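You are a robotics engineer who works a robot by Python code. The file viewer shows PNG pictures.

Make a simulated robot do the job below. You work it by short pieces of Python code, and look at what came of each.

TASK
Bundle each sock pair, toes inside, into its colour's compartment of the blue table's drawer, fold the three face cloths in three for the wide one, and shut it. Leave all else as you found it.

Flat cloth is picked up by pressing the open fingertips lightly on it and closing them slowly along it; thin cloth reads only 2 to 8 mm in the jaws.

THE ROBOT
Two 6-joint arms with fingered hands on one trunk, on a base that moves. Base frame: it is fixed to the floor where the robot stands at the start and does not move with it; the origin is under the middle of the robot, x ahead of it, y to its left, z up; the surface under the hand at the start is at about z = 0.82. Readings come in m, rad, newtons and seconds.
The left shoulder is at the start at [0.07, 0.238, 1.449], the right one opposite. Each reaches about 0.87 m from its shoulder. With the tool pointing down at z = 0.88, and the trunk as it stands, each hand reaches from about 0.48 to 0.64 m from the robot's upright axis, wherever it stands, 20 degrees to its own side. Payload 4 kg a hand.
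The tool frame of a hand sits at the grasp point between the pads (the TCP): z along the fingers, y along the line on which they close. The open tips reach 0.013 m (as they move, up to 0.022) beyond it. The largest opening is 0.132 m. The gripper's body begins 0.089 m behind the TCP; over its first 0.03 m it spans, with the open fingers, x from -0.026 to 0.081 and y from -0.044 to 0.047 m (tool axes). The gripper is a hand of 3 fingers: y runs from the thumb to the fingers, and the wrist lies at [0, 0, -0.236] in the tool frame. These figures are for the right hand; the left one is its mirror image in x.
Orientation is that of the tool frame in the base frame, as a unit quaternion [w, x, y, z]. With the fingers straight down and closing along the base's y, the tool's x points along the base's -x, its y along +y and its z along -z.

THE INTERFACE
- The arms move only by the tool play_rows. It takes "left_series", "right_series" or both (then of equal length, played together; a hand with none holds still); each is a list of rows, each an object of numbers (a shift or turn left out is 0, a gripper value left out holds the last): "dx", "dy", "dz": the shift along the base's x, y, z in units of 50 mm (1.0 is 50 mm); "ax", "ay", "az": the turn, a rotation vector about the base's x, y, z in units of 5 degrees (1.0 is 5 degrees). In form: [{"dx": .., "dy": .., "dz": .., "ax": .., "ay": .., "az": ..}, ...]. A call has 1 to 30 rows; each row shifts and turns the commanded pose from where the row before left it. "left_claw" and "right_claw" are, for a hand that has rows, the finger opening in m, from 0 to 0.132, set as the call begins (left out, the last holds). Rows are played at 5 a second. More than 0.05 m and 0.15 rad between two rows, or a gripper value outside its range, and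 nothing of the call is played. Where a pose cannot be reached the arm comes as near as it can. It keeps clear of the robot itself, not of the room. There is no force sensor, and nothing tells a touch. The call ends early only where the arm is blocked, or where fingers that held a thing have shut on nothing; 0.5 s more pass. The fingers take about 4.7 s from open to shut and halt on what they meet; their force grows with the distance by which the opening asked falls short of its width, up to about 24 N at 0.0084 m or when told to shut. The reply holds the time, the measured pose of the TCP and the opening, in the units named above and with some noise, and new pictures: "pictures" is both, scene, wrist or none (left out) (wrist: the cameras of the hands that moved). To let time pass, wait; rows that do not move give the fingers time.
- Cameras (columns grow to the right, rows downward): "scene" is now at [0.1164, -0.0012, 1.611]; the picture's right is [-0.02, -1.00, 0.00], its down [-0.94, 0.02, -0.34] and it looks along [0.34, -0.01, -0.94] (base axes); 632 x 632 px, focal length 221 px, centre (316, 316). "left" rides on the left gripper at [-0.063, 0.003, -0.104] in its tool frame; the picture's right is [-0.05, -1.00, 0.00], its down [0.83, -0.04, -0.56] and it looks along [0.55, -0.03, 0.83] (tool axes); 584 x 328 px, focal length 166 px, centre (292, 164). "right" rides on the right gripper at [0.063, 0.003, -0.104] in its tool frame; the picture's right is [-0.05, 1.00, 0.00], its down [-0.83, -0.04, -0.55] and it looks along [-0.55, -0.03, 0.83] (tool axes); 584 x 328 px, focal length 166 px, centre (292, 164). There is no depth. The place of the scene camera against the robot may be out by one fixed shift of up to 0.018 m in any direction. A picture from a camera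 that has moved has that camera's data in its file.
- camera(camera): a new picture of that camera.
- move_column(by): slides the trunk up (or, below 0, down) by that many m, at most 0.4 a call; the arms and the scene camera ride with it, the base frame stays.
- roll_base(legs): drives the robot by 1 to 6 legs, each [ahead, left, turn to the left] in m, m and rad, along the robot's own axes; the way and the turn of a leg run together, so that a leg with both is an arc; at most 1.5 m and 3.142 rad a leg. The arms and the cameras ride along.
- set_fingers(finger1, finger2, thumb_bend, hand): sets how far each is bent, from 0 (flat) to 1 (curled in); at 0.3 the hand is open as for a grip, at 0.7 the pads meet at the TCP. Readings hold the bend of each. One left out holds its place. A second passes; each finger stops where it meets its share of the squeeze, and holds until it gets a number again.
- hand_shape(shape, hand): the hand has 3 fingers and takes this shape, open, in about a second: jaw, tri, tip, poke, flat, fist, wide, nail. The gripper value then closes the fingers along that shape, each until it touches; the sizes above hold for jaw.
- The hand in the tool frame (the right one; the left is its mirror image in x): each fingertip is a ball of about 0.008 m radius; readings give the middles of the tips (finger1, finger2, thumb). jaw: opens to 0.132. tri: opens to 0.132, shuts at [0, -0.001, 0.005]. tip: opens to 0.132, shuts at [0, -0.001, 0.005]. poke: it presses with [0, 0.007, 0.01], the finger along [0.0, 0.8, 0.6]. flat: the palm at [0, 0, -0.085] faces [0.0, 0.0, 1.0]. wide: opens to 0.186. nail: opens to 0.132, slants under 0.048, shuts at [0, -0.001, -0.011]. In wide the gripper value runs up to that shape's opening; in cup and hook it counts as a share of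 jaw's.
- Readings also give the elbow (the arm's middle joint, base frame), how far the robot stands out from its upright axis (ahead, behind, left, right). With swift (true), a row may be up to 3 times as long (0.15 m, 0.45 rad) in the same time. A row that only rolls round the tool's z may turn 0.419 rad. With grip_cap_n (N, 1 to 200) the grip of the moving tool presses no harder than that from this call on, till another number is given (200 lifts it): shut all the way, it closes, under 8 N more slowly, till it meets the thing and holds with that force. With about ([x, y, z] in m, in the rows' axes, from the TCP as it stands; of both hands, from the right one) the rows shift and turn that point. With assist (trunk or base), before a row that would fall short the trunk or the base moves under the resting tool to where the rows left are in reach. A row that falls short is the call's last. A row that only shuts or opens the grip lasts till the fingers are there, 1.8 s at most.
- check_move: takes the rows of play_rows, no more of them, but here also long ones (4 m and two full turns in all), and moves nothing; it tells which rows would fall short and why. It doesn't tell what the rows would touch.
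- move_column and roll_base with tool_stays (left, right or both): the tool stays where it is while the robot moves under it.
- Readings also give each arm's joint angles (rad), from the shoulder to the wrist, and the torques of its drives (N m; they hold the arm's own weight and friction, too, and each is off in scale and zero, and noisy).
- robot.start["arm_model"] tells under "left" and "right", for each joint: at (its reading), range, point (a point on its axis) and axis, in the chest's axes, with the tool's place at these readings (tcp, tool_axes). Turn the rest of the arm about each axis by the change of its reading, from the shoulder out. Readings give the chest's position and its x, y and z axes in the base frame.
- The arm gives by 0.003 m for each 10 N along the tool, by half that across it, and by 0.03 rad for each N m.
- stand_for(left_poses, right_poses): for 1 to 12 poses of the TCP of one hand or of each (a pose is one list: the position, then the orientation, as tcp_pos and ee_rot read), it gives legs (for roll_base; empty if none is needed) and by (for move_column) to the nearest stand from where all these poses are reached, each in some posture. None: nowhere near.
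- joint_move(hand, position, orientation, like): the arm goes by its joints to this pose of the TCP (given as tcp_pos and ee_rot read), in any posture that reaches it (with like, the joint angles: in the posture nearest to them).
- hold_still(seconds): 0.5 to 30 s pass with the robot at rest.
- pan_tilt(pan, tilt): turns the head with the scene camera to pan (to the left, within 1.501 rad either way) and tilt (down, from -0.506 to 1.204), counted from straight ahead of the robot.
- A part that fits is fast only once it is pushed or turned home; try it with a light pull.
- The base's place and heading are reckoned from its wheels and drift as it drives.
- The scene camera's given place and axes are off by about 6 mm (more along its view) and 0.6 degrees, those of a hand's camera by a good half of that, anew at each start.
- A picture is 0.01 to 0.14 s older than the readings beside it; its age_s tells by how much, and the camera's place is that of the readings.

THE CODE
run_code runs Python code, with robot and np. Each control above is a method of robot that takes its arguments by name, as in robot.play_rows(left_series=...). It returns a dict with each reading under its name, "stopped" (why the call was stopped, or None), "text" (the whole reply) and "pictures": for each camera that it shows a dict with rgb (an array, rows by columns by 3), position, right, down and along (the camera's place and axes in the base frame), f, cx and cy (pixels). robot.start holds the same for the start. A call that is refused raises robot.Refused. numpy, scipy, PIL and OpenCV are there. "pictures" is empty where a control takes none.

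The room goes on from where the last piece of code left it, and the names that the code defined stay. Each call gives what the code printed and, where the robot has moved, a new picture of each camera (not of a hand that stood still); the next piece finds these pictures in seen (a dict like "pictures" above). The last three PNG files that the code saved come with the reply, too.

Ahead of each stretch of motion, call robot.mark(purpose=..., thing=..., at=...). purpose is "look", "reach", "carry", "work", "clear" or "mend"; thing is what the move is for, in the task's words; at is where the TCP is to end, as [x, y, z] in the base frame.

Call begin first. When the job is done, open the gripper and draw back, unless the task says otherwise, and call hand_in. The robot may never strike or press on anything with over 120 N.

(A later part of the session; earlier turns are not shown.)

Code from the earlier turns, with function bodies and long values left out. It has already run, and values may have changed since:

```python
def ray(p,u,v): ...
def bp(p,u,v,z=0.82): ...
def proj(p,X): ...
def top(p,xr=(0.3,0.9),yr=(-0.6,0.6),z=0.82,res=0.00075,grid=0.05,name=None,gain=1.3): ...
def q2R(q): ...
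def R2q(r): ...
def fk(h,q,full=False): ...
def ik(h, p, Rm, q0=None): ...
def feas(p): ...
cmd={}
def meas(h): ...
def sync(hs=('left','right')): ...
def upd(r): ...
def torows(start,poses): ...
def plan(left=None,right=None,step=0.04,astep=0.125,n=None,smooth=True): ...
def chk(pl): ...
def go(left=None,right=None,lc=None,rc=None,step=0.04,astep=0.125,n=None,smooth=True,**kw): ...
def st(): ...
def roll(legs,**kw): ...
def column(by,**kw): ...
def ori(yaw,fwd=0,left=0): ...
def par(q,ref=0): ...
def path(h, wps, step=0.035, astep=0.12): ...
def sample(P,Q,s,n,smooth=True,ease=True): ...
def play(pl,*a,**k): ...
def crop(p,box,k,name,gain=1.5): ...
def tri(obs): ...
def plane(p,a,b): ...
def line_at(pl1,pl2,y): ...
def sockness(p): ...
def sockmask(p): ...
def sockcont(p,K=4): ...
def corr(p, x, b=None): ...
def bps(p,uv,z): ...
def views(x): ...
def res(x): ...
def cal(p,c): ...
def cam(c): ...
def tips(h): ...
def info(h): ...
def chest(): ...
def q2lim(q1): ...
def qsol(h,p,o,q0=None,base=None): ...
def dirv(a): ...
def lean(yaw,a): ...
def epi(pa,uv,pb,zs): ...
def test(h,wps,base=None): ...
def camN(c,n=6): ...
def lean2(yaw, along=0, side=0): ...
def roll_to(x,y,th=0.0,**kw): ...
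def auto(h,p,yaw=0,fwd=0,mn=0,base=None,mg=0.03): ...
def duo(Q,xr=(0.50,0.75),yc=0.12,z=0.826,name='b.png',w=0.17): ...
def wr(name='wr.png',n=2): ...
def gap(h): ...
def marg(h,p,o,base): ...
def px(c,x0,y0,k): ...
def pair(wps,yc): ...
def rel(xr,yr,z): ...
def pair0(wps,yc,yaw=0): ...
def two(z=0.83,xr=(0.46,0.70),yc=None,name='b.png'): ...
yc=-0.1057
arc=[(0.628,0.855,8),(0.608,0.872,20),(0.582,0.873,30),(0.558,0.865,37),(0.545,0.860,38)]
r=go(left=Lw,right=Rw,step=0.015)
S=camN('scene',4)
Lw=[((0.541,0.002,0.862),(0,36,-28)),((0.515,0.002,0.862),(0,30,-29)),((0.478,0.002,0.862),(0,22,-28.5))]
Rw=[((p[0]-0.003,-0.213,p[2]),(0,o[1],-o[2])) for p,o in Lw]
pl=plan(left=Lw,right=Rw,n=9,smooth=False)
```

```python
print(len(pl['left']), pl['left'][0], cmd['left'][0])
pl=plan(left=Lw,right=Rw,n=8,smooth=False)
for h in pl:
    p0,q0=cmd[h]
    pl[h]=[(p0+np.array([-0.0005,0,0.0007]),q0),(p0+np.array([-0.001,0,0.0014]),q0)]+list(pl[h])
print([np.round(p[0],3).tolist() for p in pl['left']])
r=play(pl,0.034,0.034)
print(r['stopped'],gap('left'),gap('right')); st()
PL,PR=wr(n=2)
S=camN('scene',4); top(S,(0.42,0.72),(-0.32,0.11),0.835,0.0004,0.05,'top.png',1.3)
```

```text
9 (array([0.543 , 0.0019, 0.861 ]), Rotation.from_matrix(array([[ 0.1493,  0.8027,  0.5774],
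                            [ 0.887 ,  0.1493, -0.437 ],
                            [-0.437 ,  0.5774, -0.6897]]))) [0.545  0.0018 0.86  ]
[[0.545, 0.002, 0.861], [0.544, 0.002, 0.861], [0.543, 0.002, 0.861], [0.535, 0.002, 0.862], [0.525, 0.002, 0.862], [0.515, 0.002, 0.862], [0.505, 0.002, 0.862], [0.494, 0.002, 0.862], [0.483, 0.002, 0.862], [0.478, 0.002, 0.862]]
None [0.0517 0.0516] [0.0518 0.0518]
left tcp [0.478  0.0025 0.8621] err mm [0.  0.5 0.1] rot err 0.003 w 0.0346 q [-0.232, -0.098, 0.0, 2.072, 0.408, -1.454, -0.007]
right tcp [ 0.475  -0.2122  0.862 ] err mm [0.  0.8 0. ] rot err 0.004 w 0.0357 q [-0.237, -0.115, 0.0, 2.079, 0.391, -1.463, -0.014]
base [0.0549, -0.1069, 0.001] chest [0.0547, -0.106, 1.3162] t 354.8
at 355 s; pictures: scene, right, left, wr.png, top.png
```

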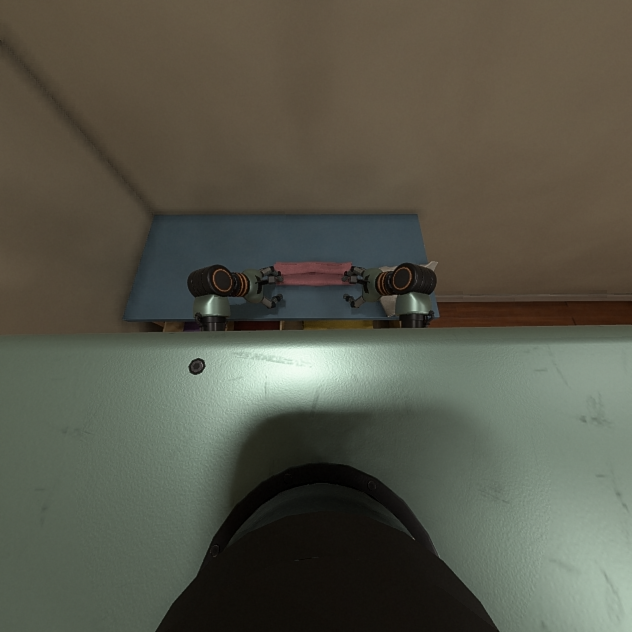

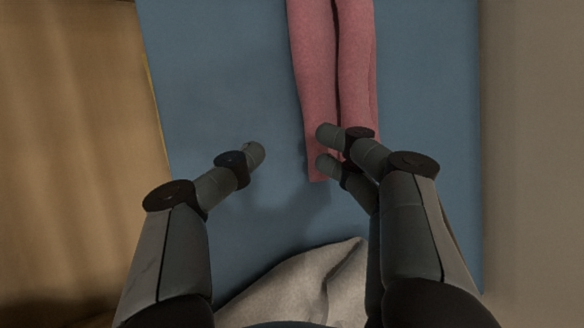

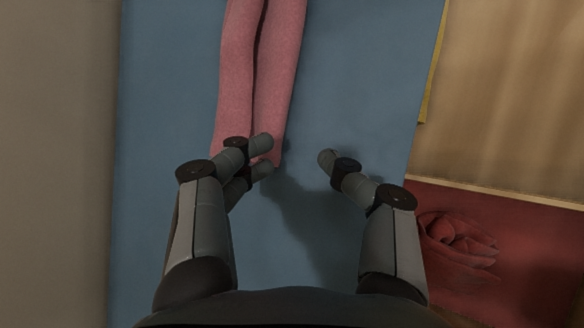

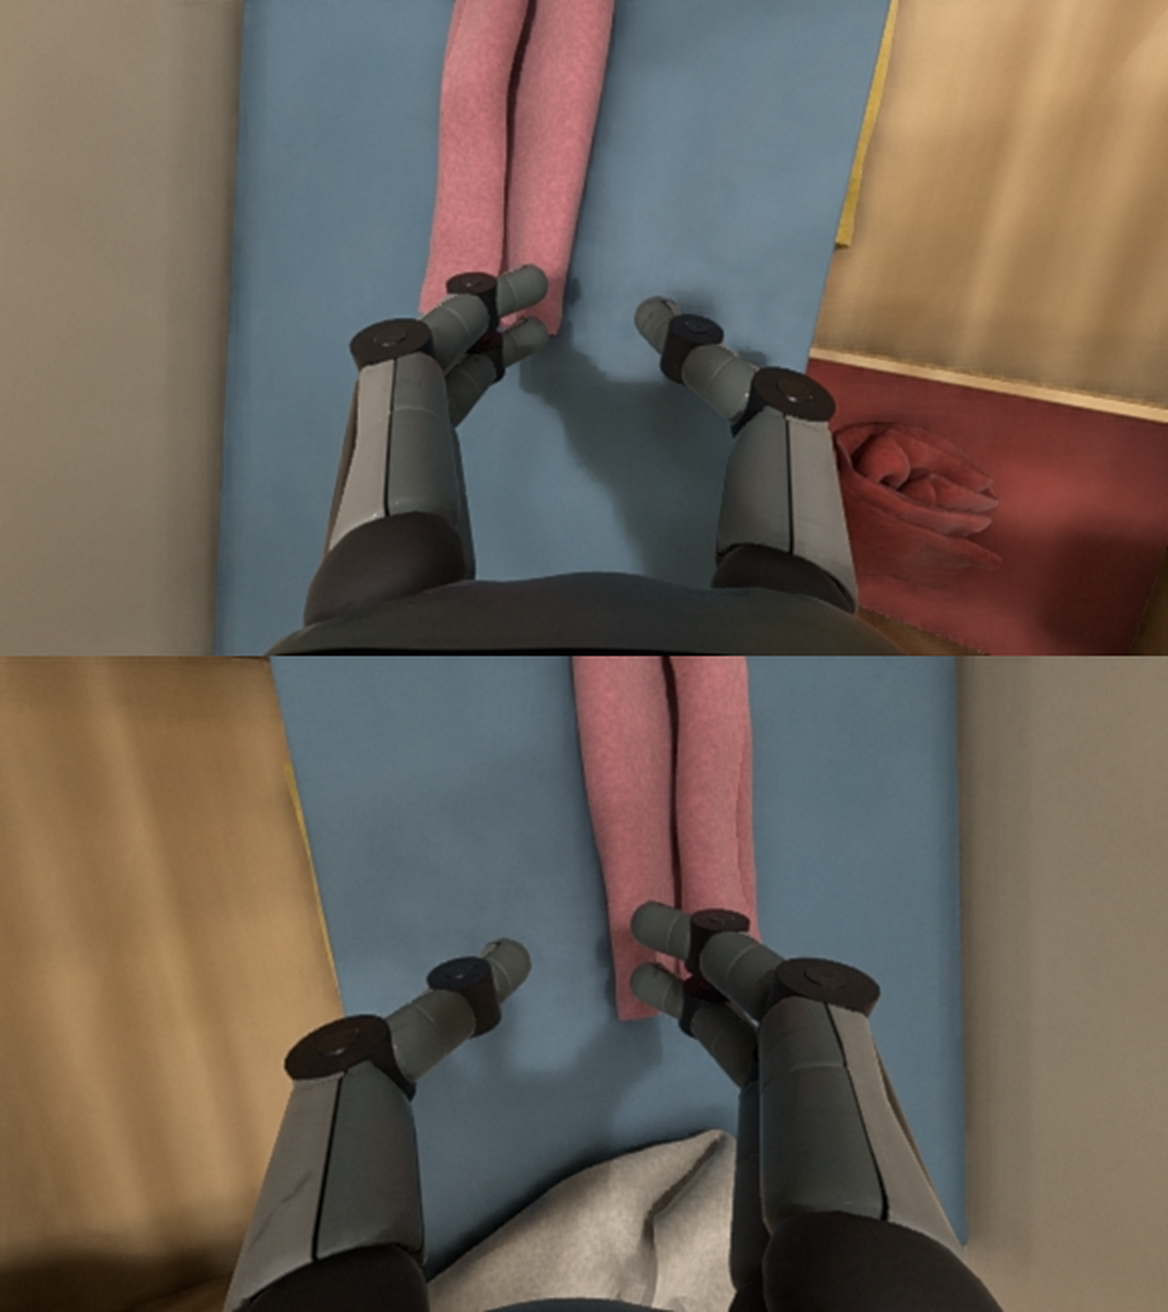

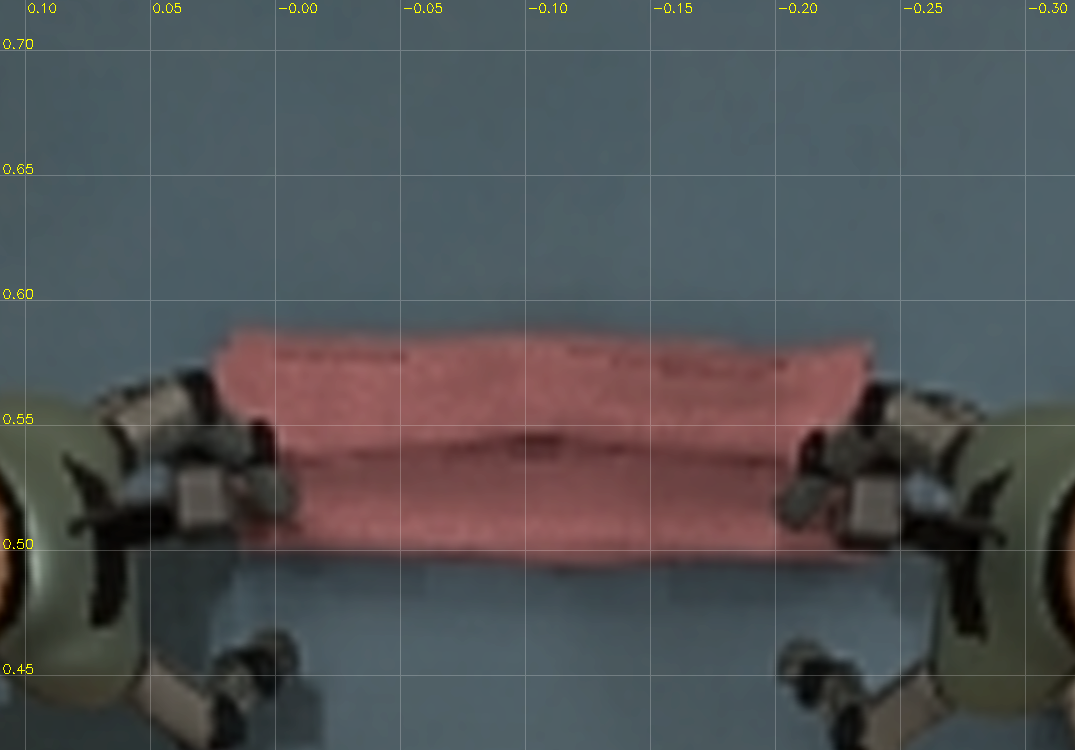

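```python
PLa,PRa,Sa=PL,PR,S
robot.mark(purpose='mend',thing='pink face cloth: brush the doubled-back lip over',at=[0.585,0.007,0.86])
r=roll_to(-0.062,-0.107,0.0,tool_stays='both')
print(r['stopped']); st()
yc=-0.108
Lw=[((0.50,yc+0.112,0.885),(-25,16,-22)),((0.55,yc+0.114,0.89),(-65,13,-15)),((0.59,yc+0.116,0.882),(-90,12,-10))]
Rw=[((p[0],2*yc-p[1],p[2]),(-o[0],o[1],-o[2])) for p,o in Lw]
for (p,o),(p2,o2) in zip(Lw,Rw): print(marg('left',p,o,None),marg('right',p2,o2,None))
r=go(left=Lw,right=Rw,lc=0.046,rc=0.046)
print(r['stopped']); st()
PL,PR=wr(n=3)
S=camN('scene',4); top(S,(0.42,0.72),(-0.32,0.11),0.84,0.0004,0.05,'top.png',1.3)
```

```text
None
left tcp [0.4794 0.0034 0.8616] err mm [0. 0. 0.] rot err 0.0 w 0.0346 q [0.129, -0.059, 0.0, 1.698, 0.431, -1.426, 0.023]
right tcp [ 0.4768 -0.212   0.8618] err mm [0. 0. 0.] rot err 0.0 w 0.0357 q [0.124, -0.072, 0.0, 1.705, 0.417, -1.435, 0.023]
base [-0.061, -0.1088, 0.004] chest [-0.0591, -0.1061, 1.3161] t 357.8
(0.04, 1.61, -1.61, 0.0) (0.05, 1.61, -1.61, 0.0)
(0.057, 1.34, -1.61, 0.0) (0.068, 1.35, -1.61, 0.0)
(0.097, 1.06, -1.51, 0.0) (0.107, 1.07, -1.52, 0.0)
None
left tcp [0.5897 0.0083 0.8829] err mm [-0.3  0.3  0.9] rot err 0.006 w 0.0464 q [0.654, -0.168, 0.0, 1.096, 0.026, -1.534, -1.48]
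right tcp [ 0.5896 -0.2243  0.8821] err mm [-0.4 -0.3  0.1] rot err 0.004 w 0.0464 q [0.651, -0.161, 0.0, 1.1, 0.03, -1.532, -1.487]
base [-0.0609, -0.1087, 0.004] chest [-0.0579, -0.1061, 1.3161] t 361.1
at 361 s; pictures: scene, right, left, wr.png, top.png
```

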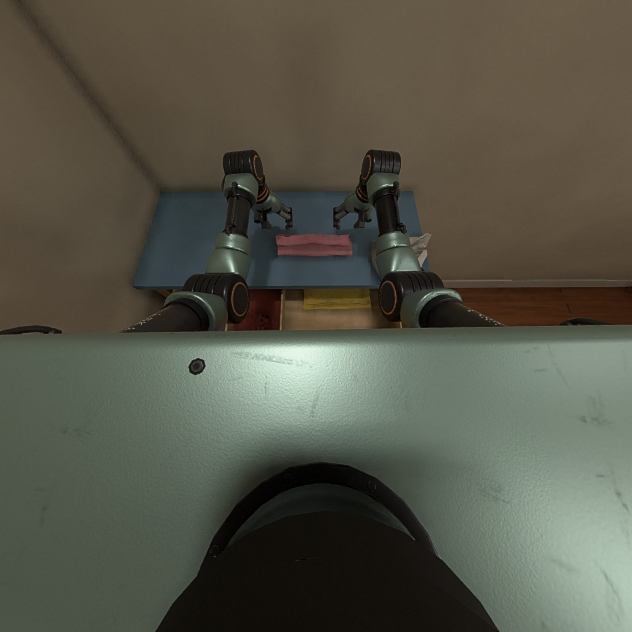

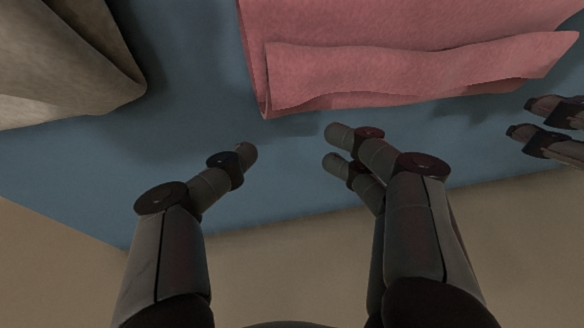

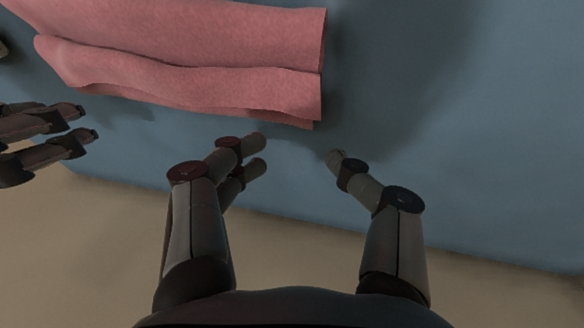

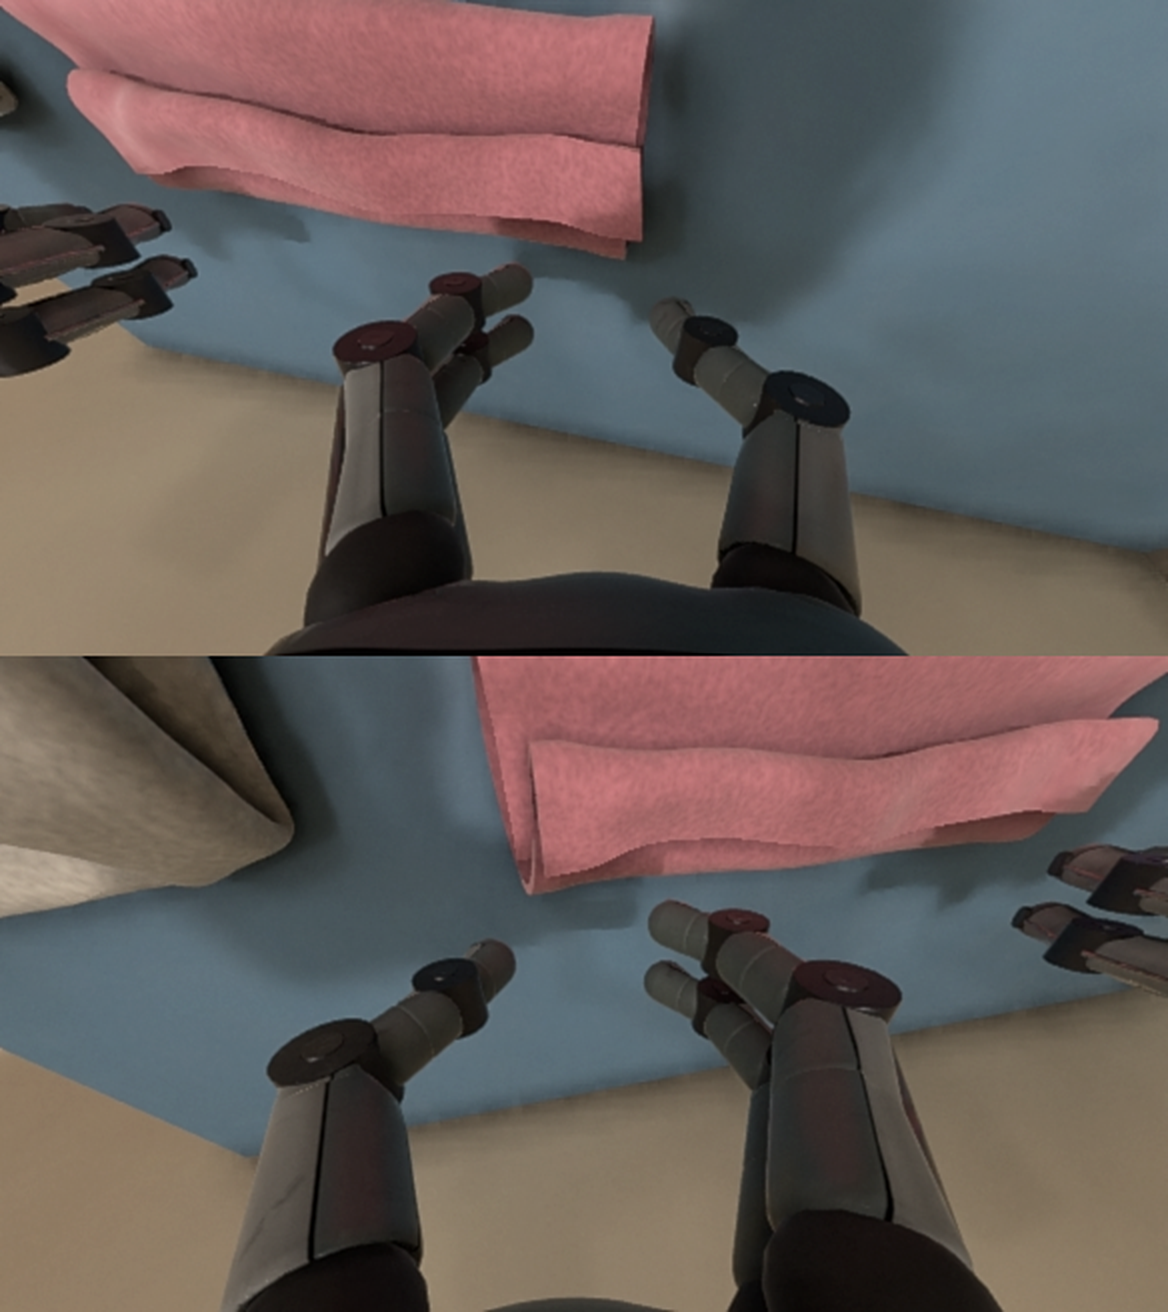

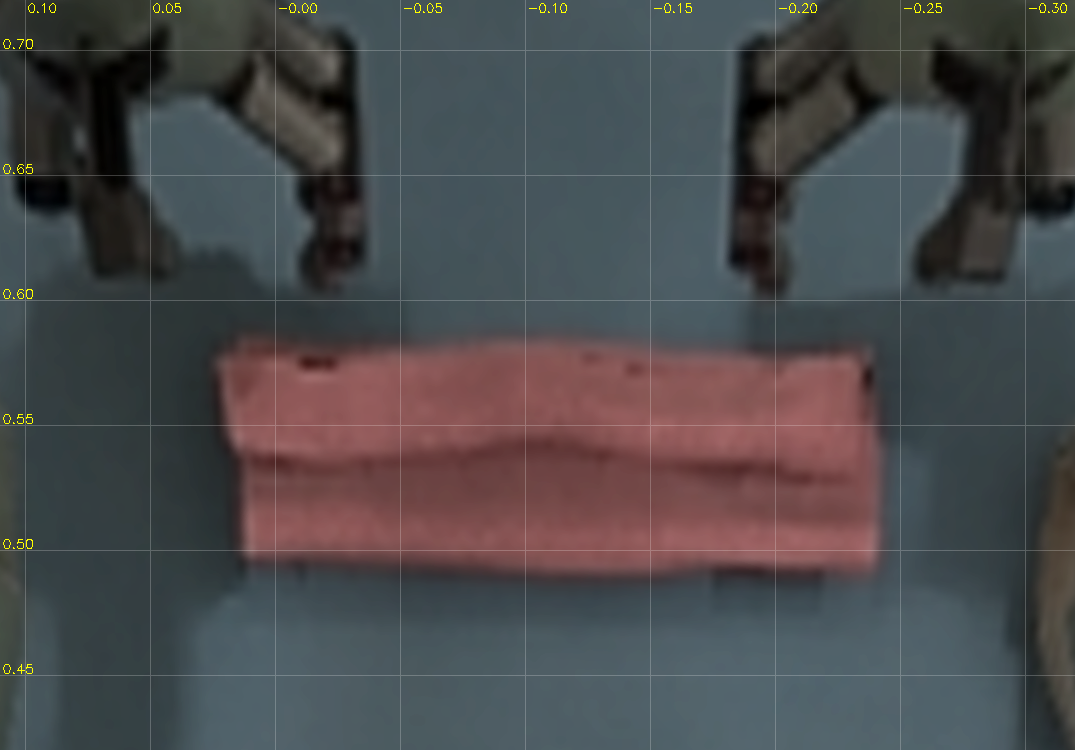

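```python
def Lp(u,v): return (PL,u/2-.5,v/2-.5)
def Rp(u,v): return (PR,u/2-.5,(v-656)/2-.5)
print('lip L corner',tri([Lp(641,239),Rp(1087,812)]))
print('lip R corner',tri([Lp(135,173),Rp(546,876)]))
print('fold L end',tri([Lp(641,149),Rp(1158,720)]))
print('fold R end',tri([Lp(68,75),Rp(530,742)]))
print('far crease L',tri([Lp(625,258),Rp(1020,840)]))
for nm,pt in [('lipedge L',Lp(520,218)),('crease L',Lp(520,243)),('lipedge R',Rp(650,848)),('crease R',Rp(650,878))]:
    print(nm,[np.round(bp(*pt,z),3).tolist() for z in (0.835,0.845,0.855)])
for nm,xy in [('lipedge L',(0.5755,-0.017)),('crease L',(0.583,-0.017)),('lipedge R',(0.573,-0.19)),('crease R',(0.579,-0.19))]:
    u,v=proj(S,np.array([*xy,0.84])); print(nm,[np.round(bp(S,u,v,z),3).tolist() for z in (0.835,0.845,0.855)])
crop(PL,(200,50,340,140),8,'a.png',1.5); crop(PR,(240,30,400,130),7,'b.png',1.5)
```

```text
lip L corner (array([0.5736, 0.0226, 0.847 ]), [[0.1, -0.7], [-0.7, 2.7]])
lip R corner (array([ 0.5721, -0.2329,  0.8445]), [[-1.2, -3.7], [0.2, 1.0]])
fold L end (array([0.5402, 0.0172, 0.8445]), [[0.1, -1.1], [-2.6, 4.5]])
fold R end (array([ 0.5305, -0.2324,  0.8394]), [[-6.0, -8.4], [0.4, 2.2]])
far crease L (array([0.5903, 0.0169, 0.8365]), [[0.1, -0.8], [-0.3, 2.6]])
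lipedge L [[0.578, -0.035, 0.835], [0.573, -0.031, 0.845], [0.568, -0.027, 0.855]]
crease L [[0.592, -0.036, 0.835], [0.585, -0.032, 0.845], [0.579, -0.028, 0.855]]
lipedge R [[0.569, -0.188, 0.835], [0.565, -0.192, 0.845], [0.56, -0.196, 0.855]]
crease R [[0.583, -0.186, 0.835], [0.577, -0.19, 0.845], [0.572, -0.194, 0.855]]
lipedge L [[0.58, -0.016, 0.835], [0.571, -0.018, 0.845], [0.563, -0.019, 0.855]]
crease L [[0.587, -0.016, 0.835], [0.579, -0.018, 0.845], [0.57, -0.019, 0.855]]
lipedge R [[0.577, -0.191, 0.835], [0.569, -0.189, 0.845], [0.56, -0.188, 0.855]]
crease R [[0.583, -0.191, 0.835], [0.575, -0.189, 0.845], [0.566, -0.188, 0.855]]
at 361 s; pictures: a.png, b.png
```

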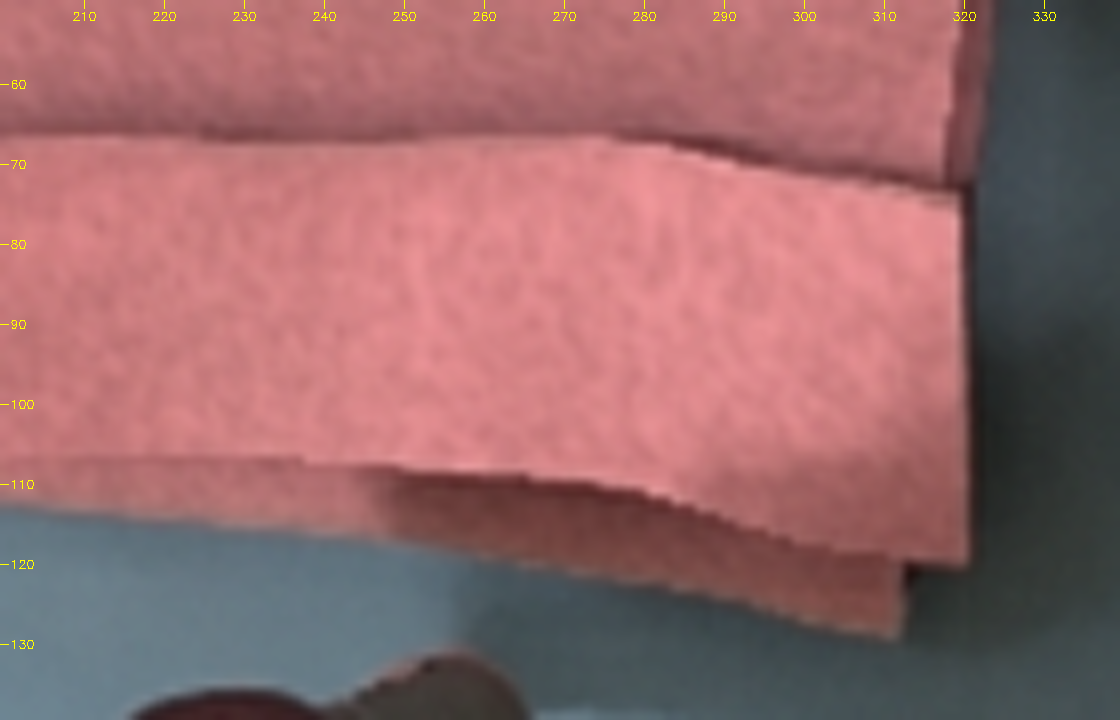

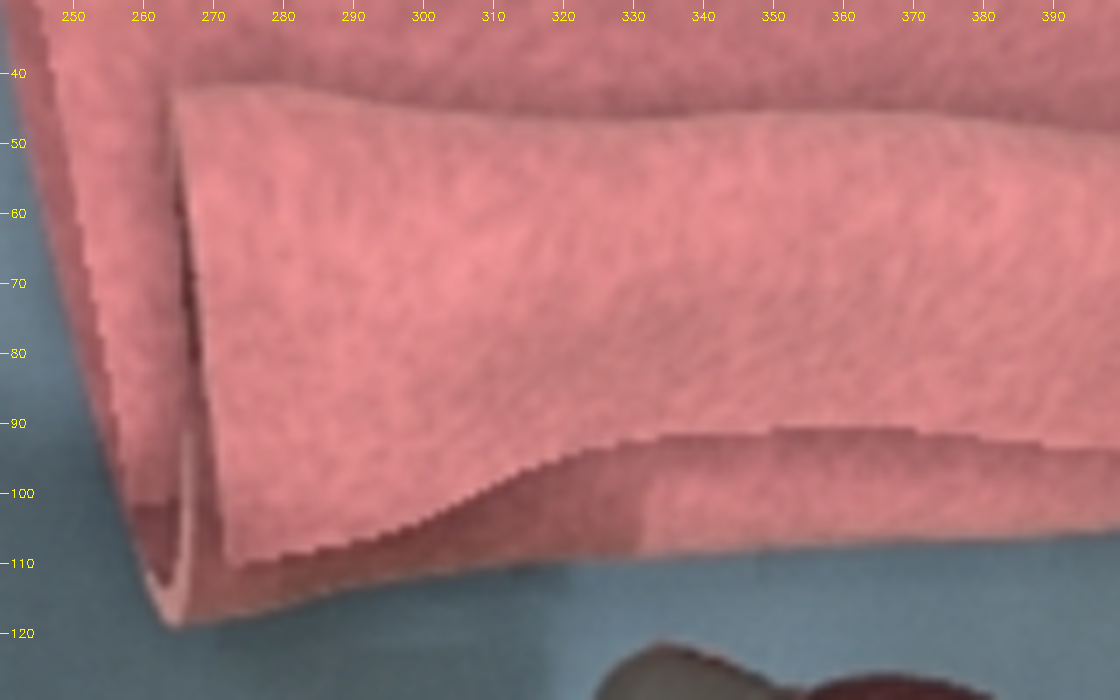

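```python
def mir(Lw,yc,dx=0): return [((p[0]+dx,2*yc-p[1],p[2]),(-o[0],o[1],-o[2])) for p,o in Lw]
Lw=[((0.597,yc+0.116,0.858),(-90,12,-10)),((0.592,yc+0.116,0.8505),(-90,12,-10)),((0.57,yc+0.116,0.850),(-90,12,-10)),((0.535,yc+0.116,0.850),(-90,12,-12))]
Rw=mir(Lw,yc,-0.003)
for (p,o),(p2,o2) in zip(Lw,Rw): print(marg('left',p,o,None),marg('right',p2,o2,None))
print(marg('left',(0.50,yc+0.116,0.85),(-90,10,-14),None))
r=go(left=Lw,right=Rw,step=0.011)
print(r['stopped']); st()
for h in ['left','right']: print(np.round(tips(h),4))
PL,PR=wr(n=2)
S=camN('scene',4); top(S,(0.42,0.72),(-0.32,0.11),0.84,0.0004,0.05,'top.png',1.3)
```

```text
(0.112, 0.95, -1.42, 0.0) (0.117, 0.98, -1.43, 0.0)
(0.107, 0.97, -1.41, 0.0) (0.111, 0.99, -1.43, 0.0)
(0.073, 1.11, -1.47, 0.0) (0.078, 1.14, -1.48, 0.0)
(0.02, 1.32, -1.54, 0.0) (0.025, 1.33, -1.55, 0.0)
(0.003, 1.45, -1.62, 0.0)
None
left tcp [0.5348 0.0089 0.8504] err mm [-0.2  0.9  0.4] rot err 0.005 w 0.0464 q [0.442, -0.173, 0.0, 1.328, 0.042, -1.555, -1.506]
right tcp [ 0.532  -0.2244  0.8506] err mm [ 0.  -0.4  0.6] rot err 0.002 w 0.0464 q [0.428, -0.169, 0.0, 1.351, 0.042, -1.56, -1.515]
base [-0.0609, -0.1087, 0.004] chest [-0.0587, -0.106, 1.3162] t 363.5
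[[ 0.5234 -0.0225  0.8494]
 [ 0.5469 -0.0224  0.8545]
 [ 0.5358  0.0394  0.8398]]
[[ 0.5201 -0.1934  0.8496]
 [ 0.5445 -0.193   0.8549]
 [ 0.5333 -0.2552  0.8402]]
at 363 s; pictures: scene, right, left, wr.png, top.png
```

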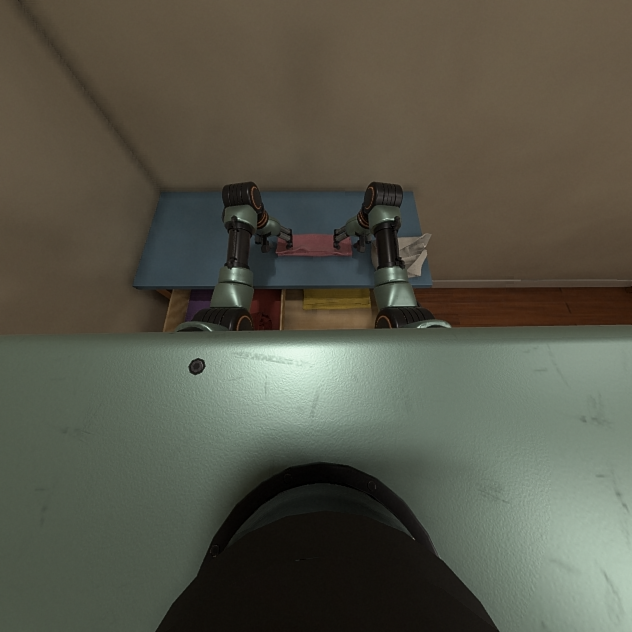

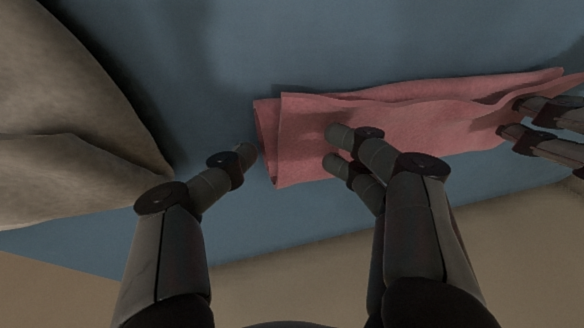

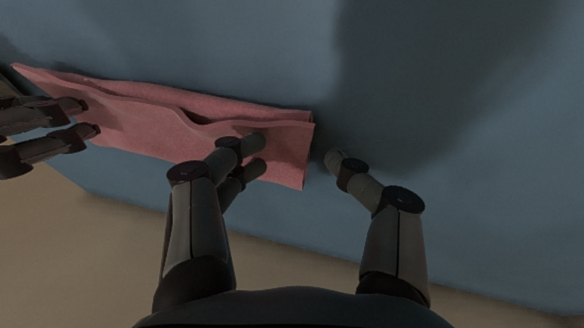

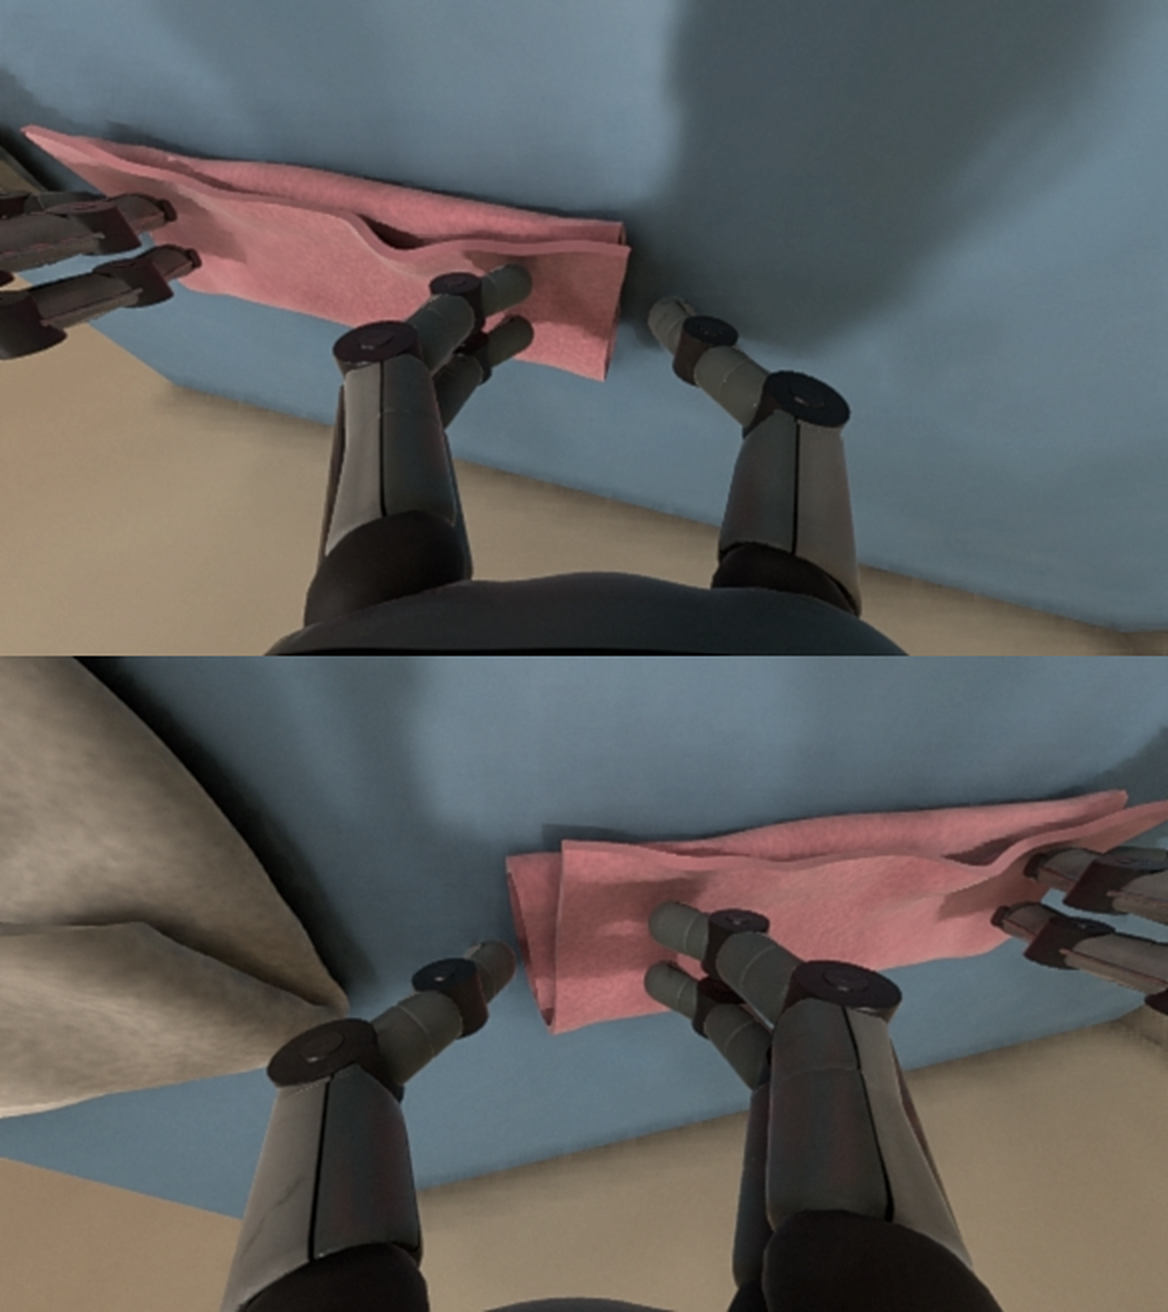

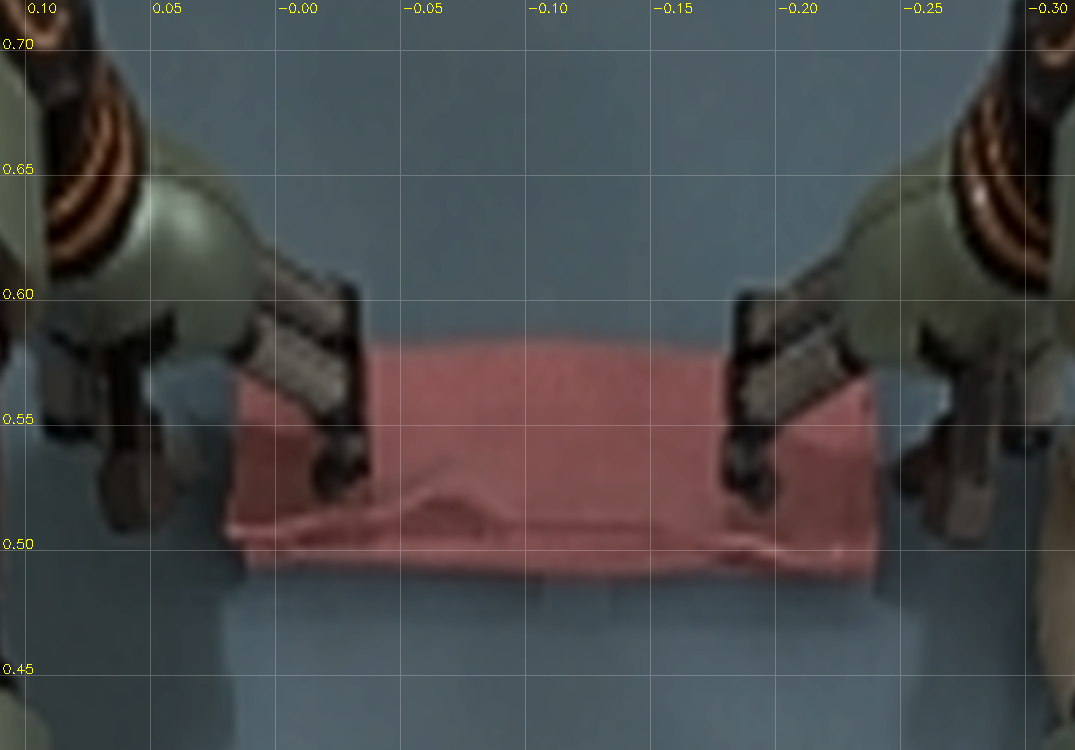

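```python
print('L end',np.round(bp(*Lp(622,222),0.835),4),np.round(bp(*Lp(630,247),0.845),4),np.round(bp(*Lp(604,380),0.838),4))
print('R end',np.round(bp(*Rp(507,858),0.83),4),np.round(bp(*Rp(528,970),0.825),4),np.round(bp(*Rp(555,1032),0.838),4))
robot.mark(purpose='reach',thing='pink face cloth (folded), both ends',at=[0.541,-0.003,0.8375])
Lw=[((0.540,-0.002,0.851),(-90,2,-10)),((0.541,-0.003,0.8375),(-90,0,-10))]
Rw=[((0.537,-0.219,0.851),(90,2,10)),((0.538,-0.2185,0.8375),(90,0,10))]
for (p,o),(p2,o2) in zip(Lw,Rw): print(marg('left',p,o,None),marg('right',p2,o2,None))
r=go(left=Lw,right=Rw,step=0.008)
print(r['stopped']); st()
for h in ['left','right']: print(np.round(tips(h),4))
PL,PR=wr(n=2)
```

```text
L end [0.5025 0.0151 0.835 ] [0.5056 0.0196 0.845 ] [0.5888 0.0161 0.838 ]
R end [ 0.4969 -0.2447  0.83  ] [ 0.549  -0.2455  0.825 ] [ 0.579  -0.2385  0.838 ]
(0.076, 1.05, -1.63, 0.0) (0.081, 1.08, -1.64, 0.0)
(0.087, 0.93, -1.59, 0.0) (0.101, 0.97, -1.61, 0.0)
None
left tcp [ 0.5406 -0.002   0.8396] err mm [-0.4  1.   2.1] rot err 0.005 w 0.0464 q [0.656, -0.176, 0.0, 0.967, 0.037, -1.611, -1.459]
right tcp [ 0.5379 -0.2188  0.8394] err mm [-0.1 -0.3  1.9] rot err 0.004 w 0.0464 q [0.642, -0.162, 0.0, 0.995, 0.044, -1.625, -1.47]
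base [-0.061, -0.1087, 0.004] chest [-0.0594, -0.1061, 1.3163] t 364.9
[[ 0.5286 -0.0332  0.84  ]
 [ 0.5526 -0.0336  0.8402]
 [ 0.5401  0.0288  0.83  ]]
[[ 0.5255 -0.188   0.8399]
 [ 0.5505 -0.1871  0.8399]
 [ 0.5375 -0.2499  0.83  ]]
at 365 s; pictures: scene, right, left, wr.png
```

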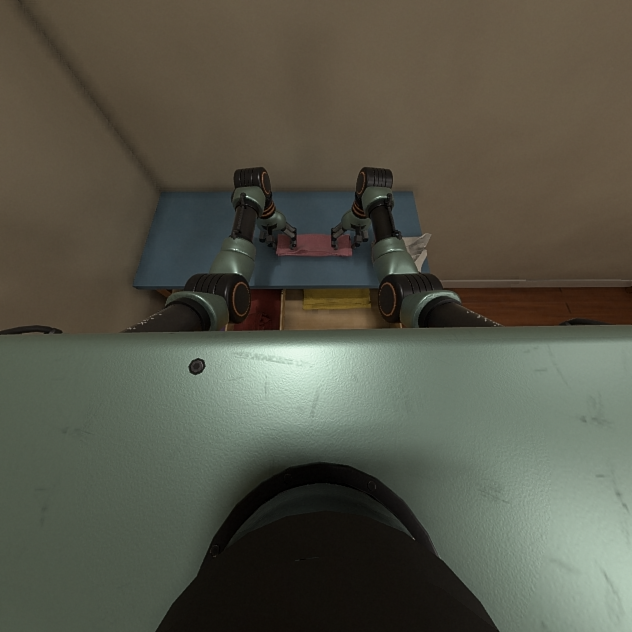

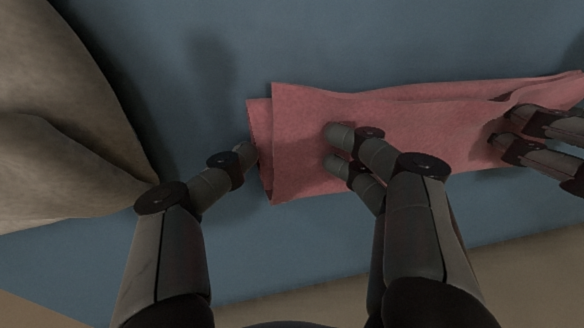

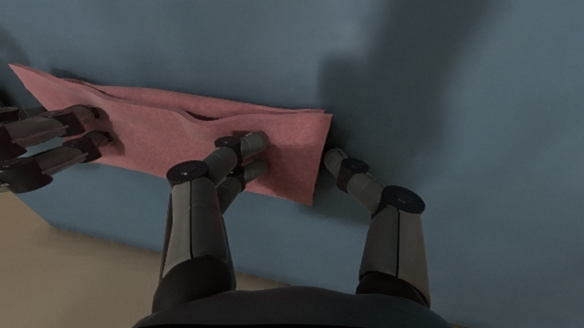

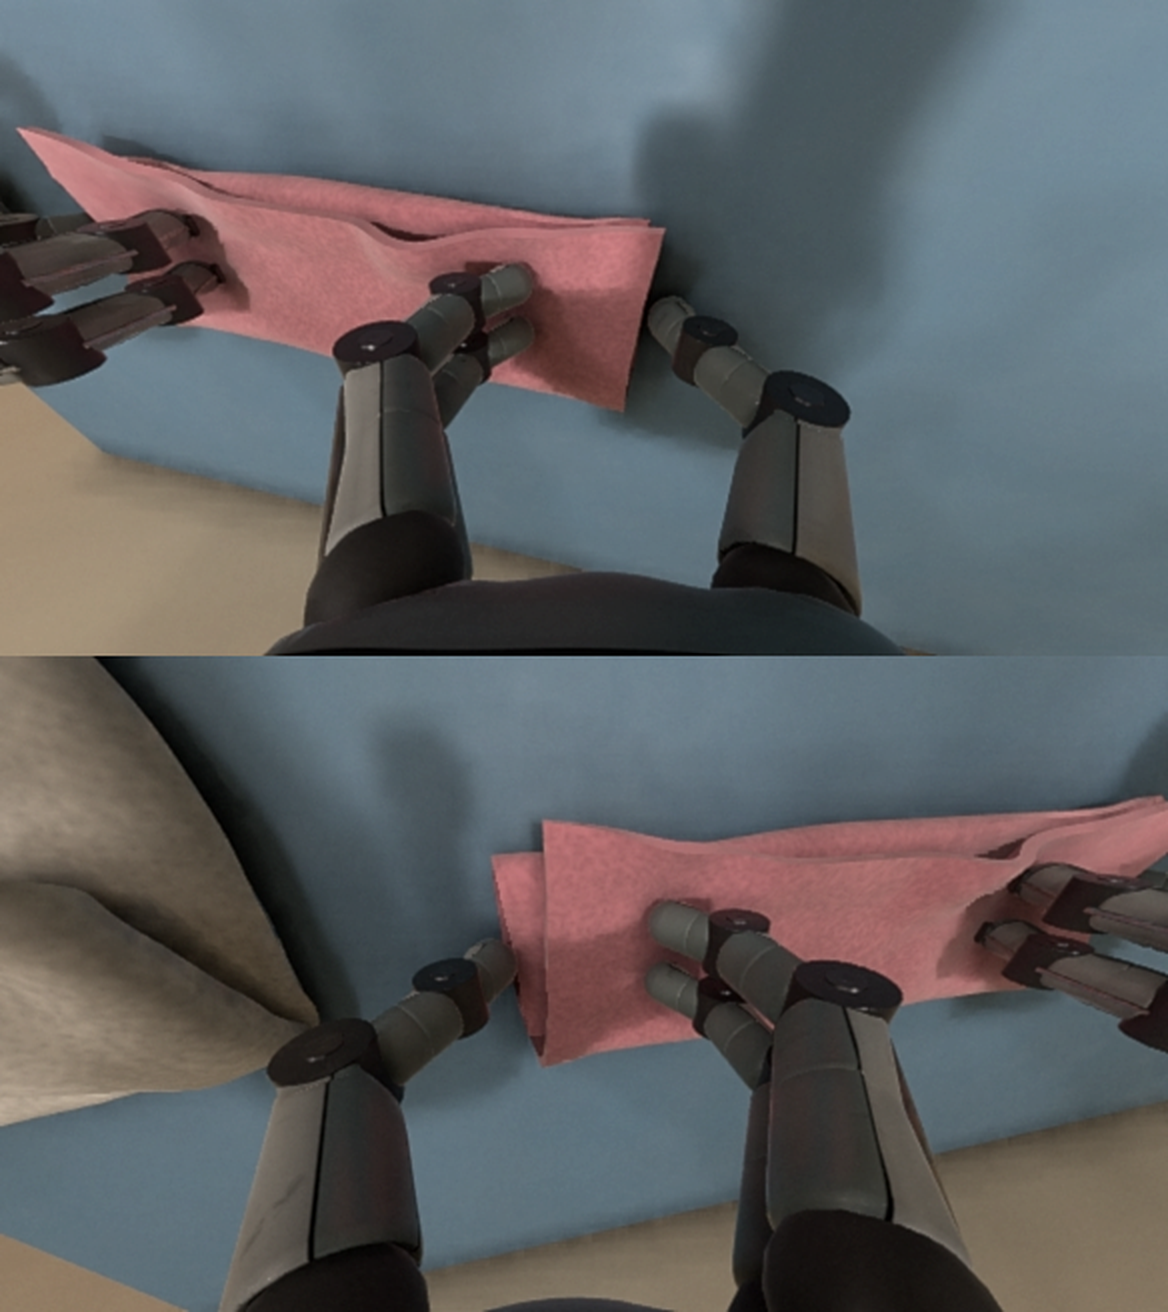

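```python
Lw=[((0.541,-0.022,0.8375),(-90,0,-16))]; Rw=[((0.538,-0.1995,0.8375),(90,0,16))]
r=go(left=Lw,right=Rw,lc=0,rc=0,n=8,smooth=False)
print(r['stopped'],gap('left'),gap('right')); st()
PL,PR=wr('a.png',n=1)
if min(gap('left').mean(),gap('right').mean())>0.014:
    robot.mark(purpose='carry',thing='pink face cloth (folded) to the wide compartment',at=[0.305,-0.103,0.715])
    yb=-0.1095
    Lw=[((0.540,-0.0205,0.862),(-90,1,-17)),((0.53,yb+0.0905,0.91),(-90,6,-21))]
    Rw=[((0.538,-0.2005,0.862),(90,1,17)),((0.53,yb-0.0905,0.91),(90,6,21))]
    r=go(left=Lw,right=Rw,step=0.02)
    print(r['stopped'],gap('left'),gap('right')); st()
    PL,PR=wr(n=1)
```

```text
None [0.0259 0.0246] [0.0271 0.0269]
left tcp [ 0.5408 -0.0215  0.8398] err mm [-0.2  0.5  2.3] rot err 0.005 w 0.003 q [0.654, -0.168, 0.0, 0.955, 0.148, -1.583, -1.466]
right tcp [ 0.5382 -0.1998  0.8396] err mm [ 0.2 -0.3  2.1] rot err 0.005 w 0.0053 q [0.644, -0.152, 0.0, 0.974, 0.157, -1.6, -1.478]
base [-0.0609, -0.1087, 0.004] chest [-0.0598, -0.1058, 1.3162] t 367.0
None [0.0187 0.0206] [0.0227 0.0238]
left tcp [ 0.5289 -0.0186  0.9103] err mm [-1.1  0.4  0.3] rot err 0.007 w 0.0034 q [0.534, -0.157, 0.0, 1.36, 0.229, -1.761, -1.443]
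right tcp [ 0.5297 -0.2005  0.9105] err mm [-0.3 -0.5  0.5] rot err 0.007 w 0.0042 q [0.536, -0.141, 0.0, 1.36, 0.241, -1.765, -1.447]
base [-0.0609, -0.1087, 0.004] chest [-0.0584, -0.1061, 1.3161] t 368.7
at 369 s; pictures: scene, right, left, a.png, wr.png
```

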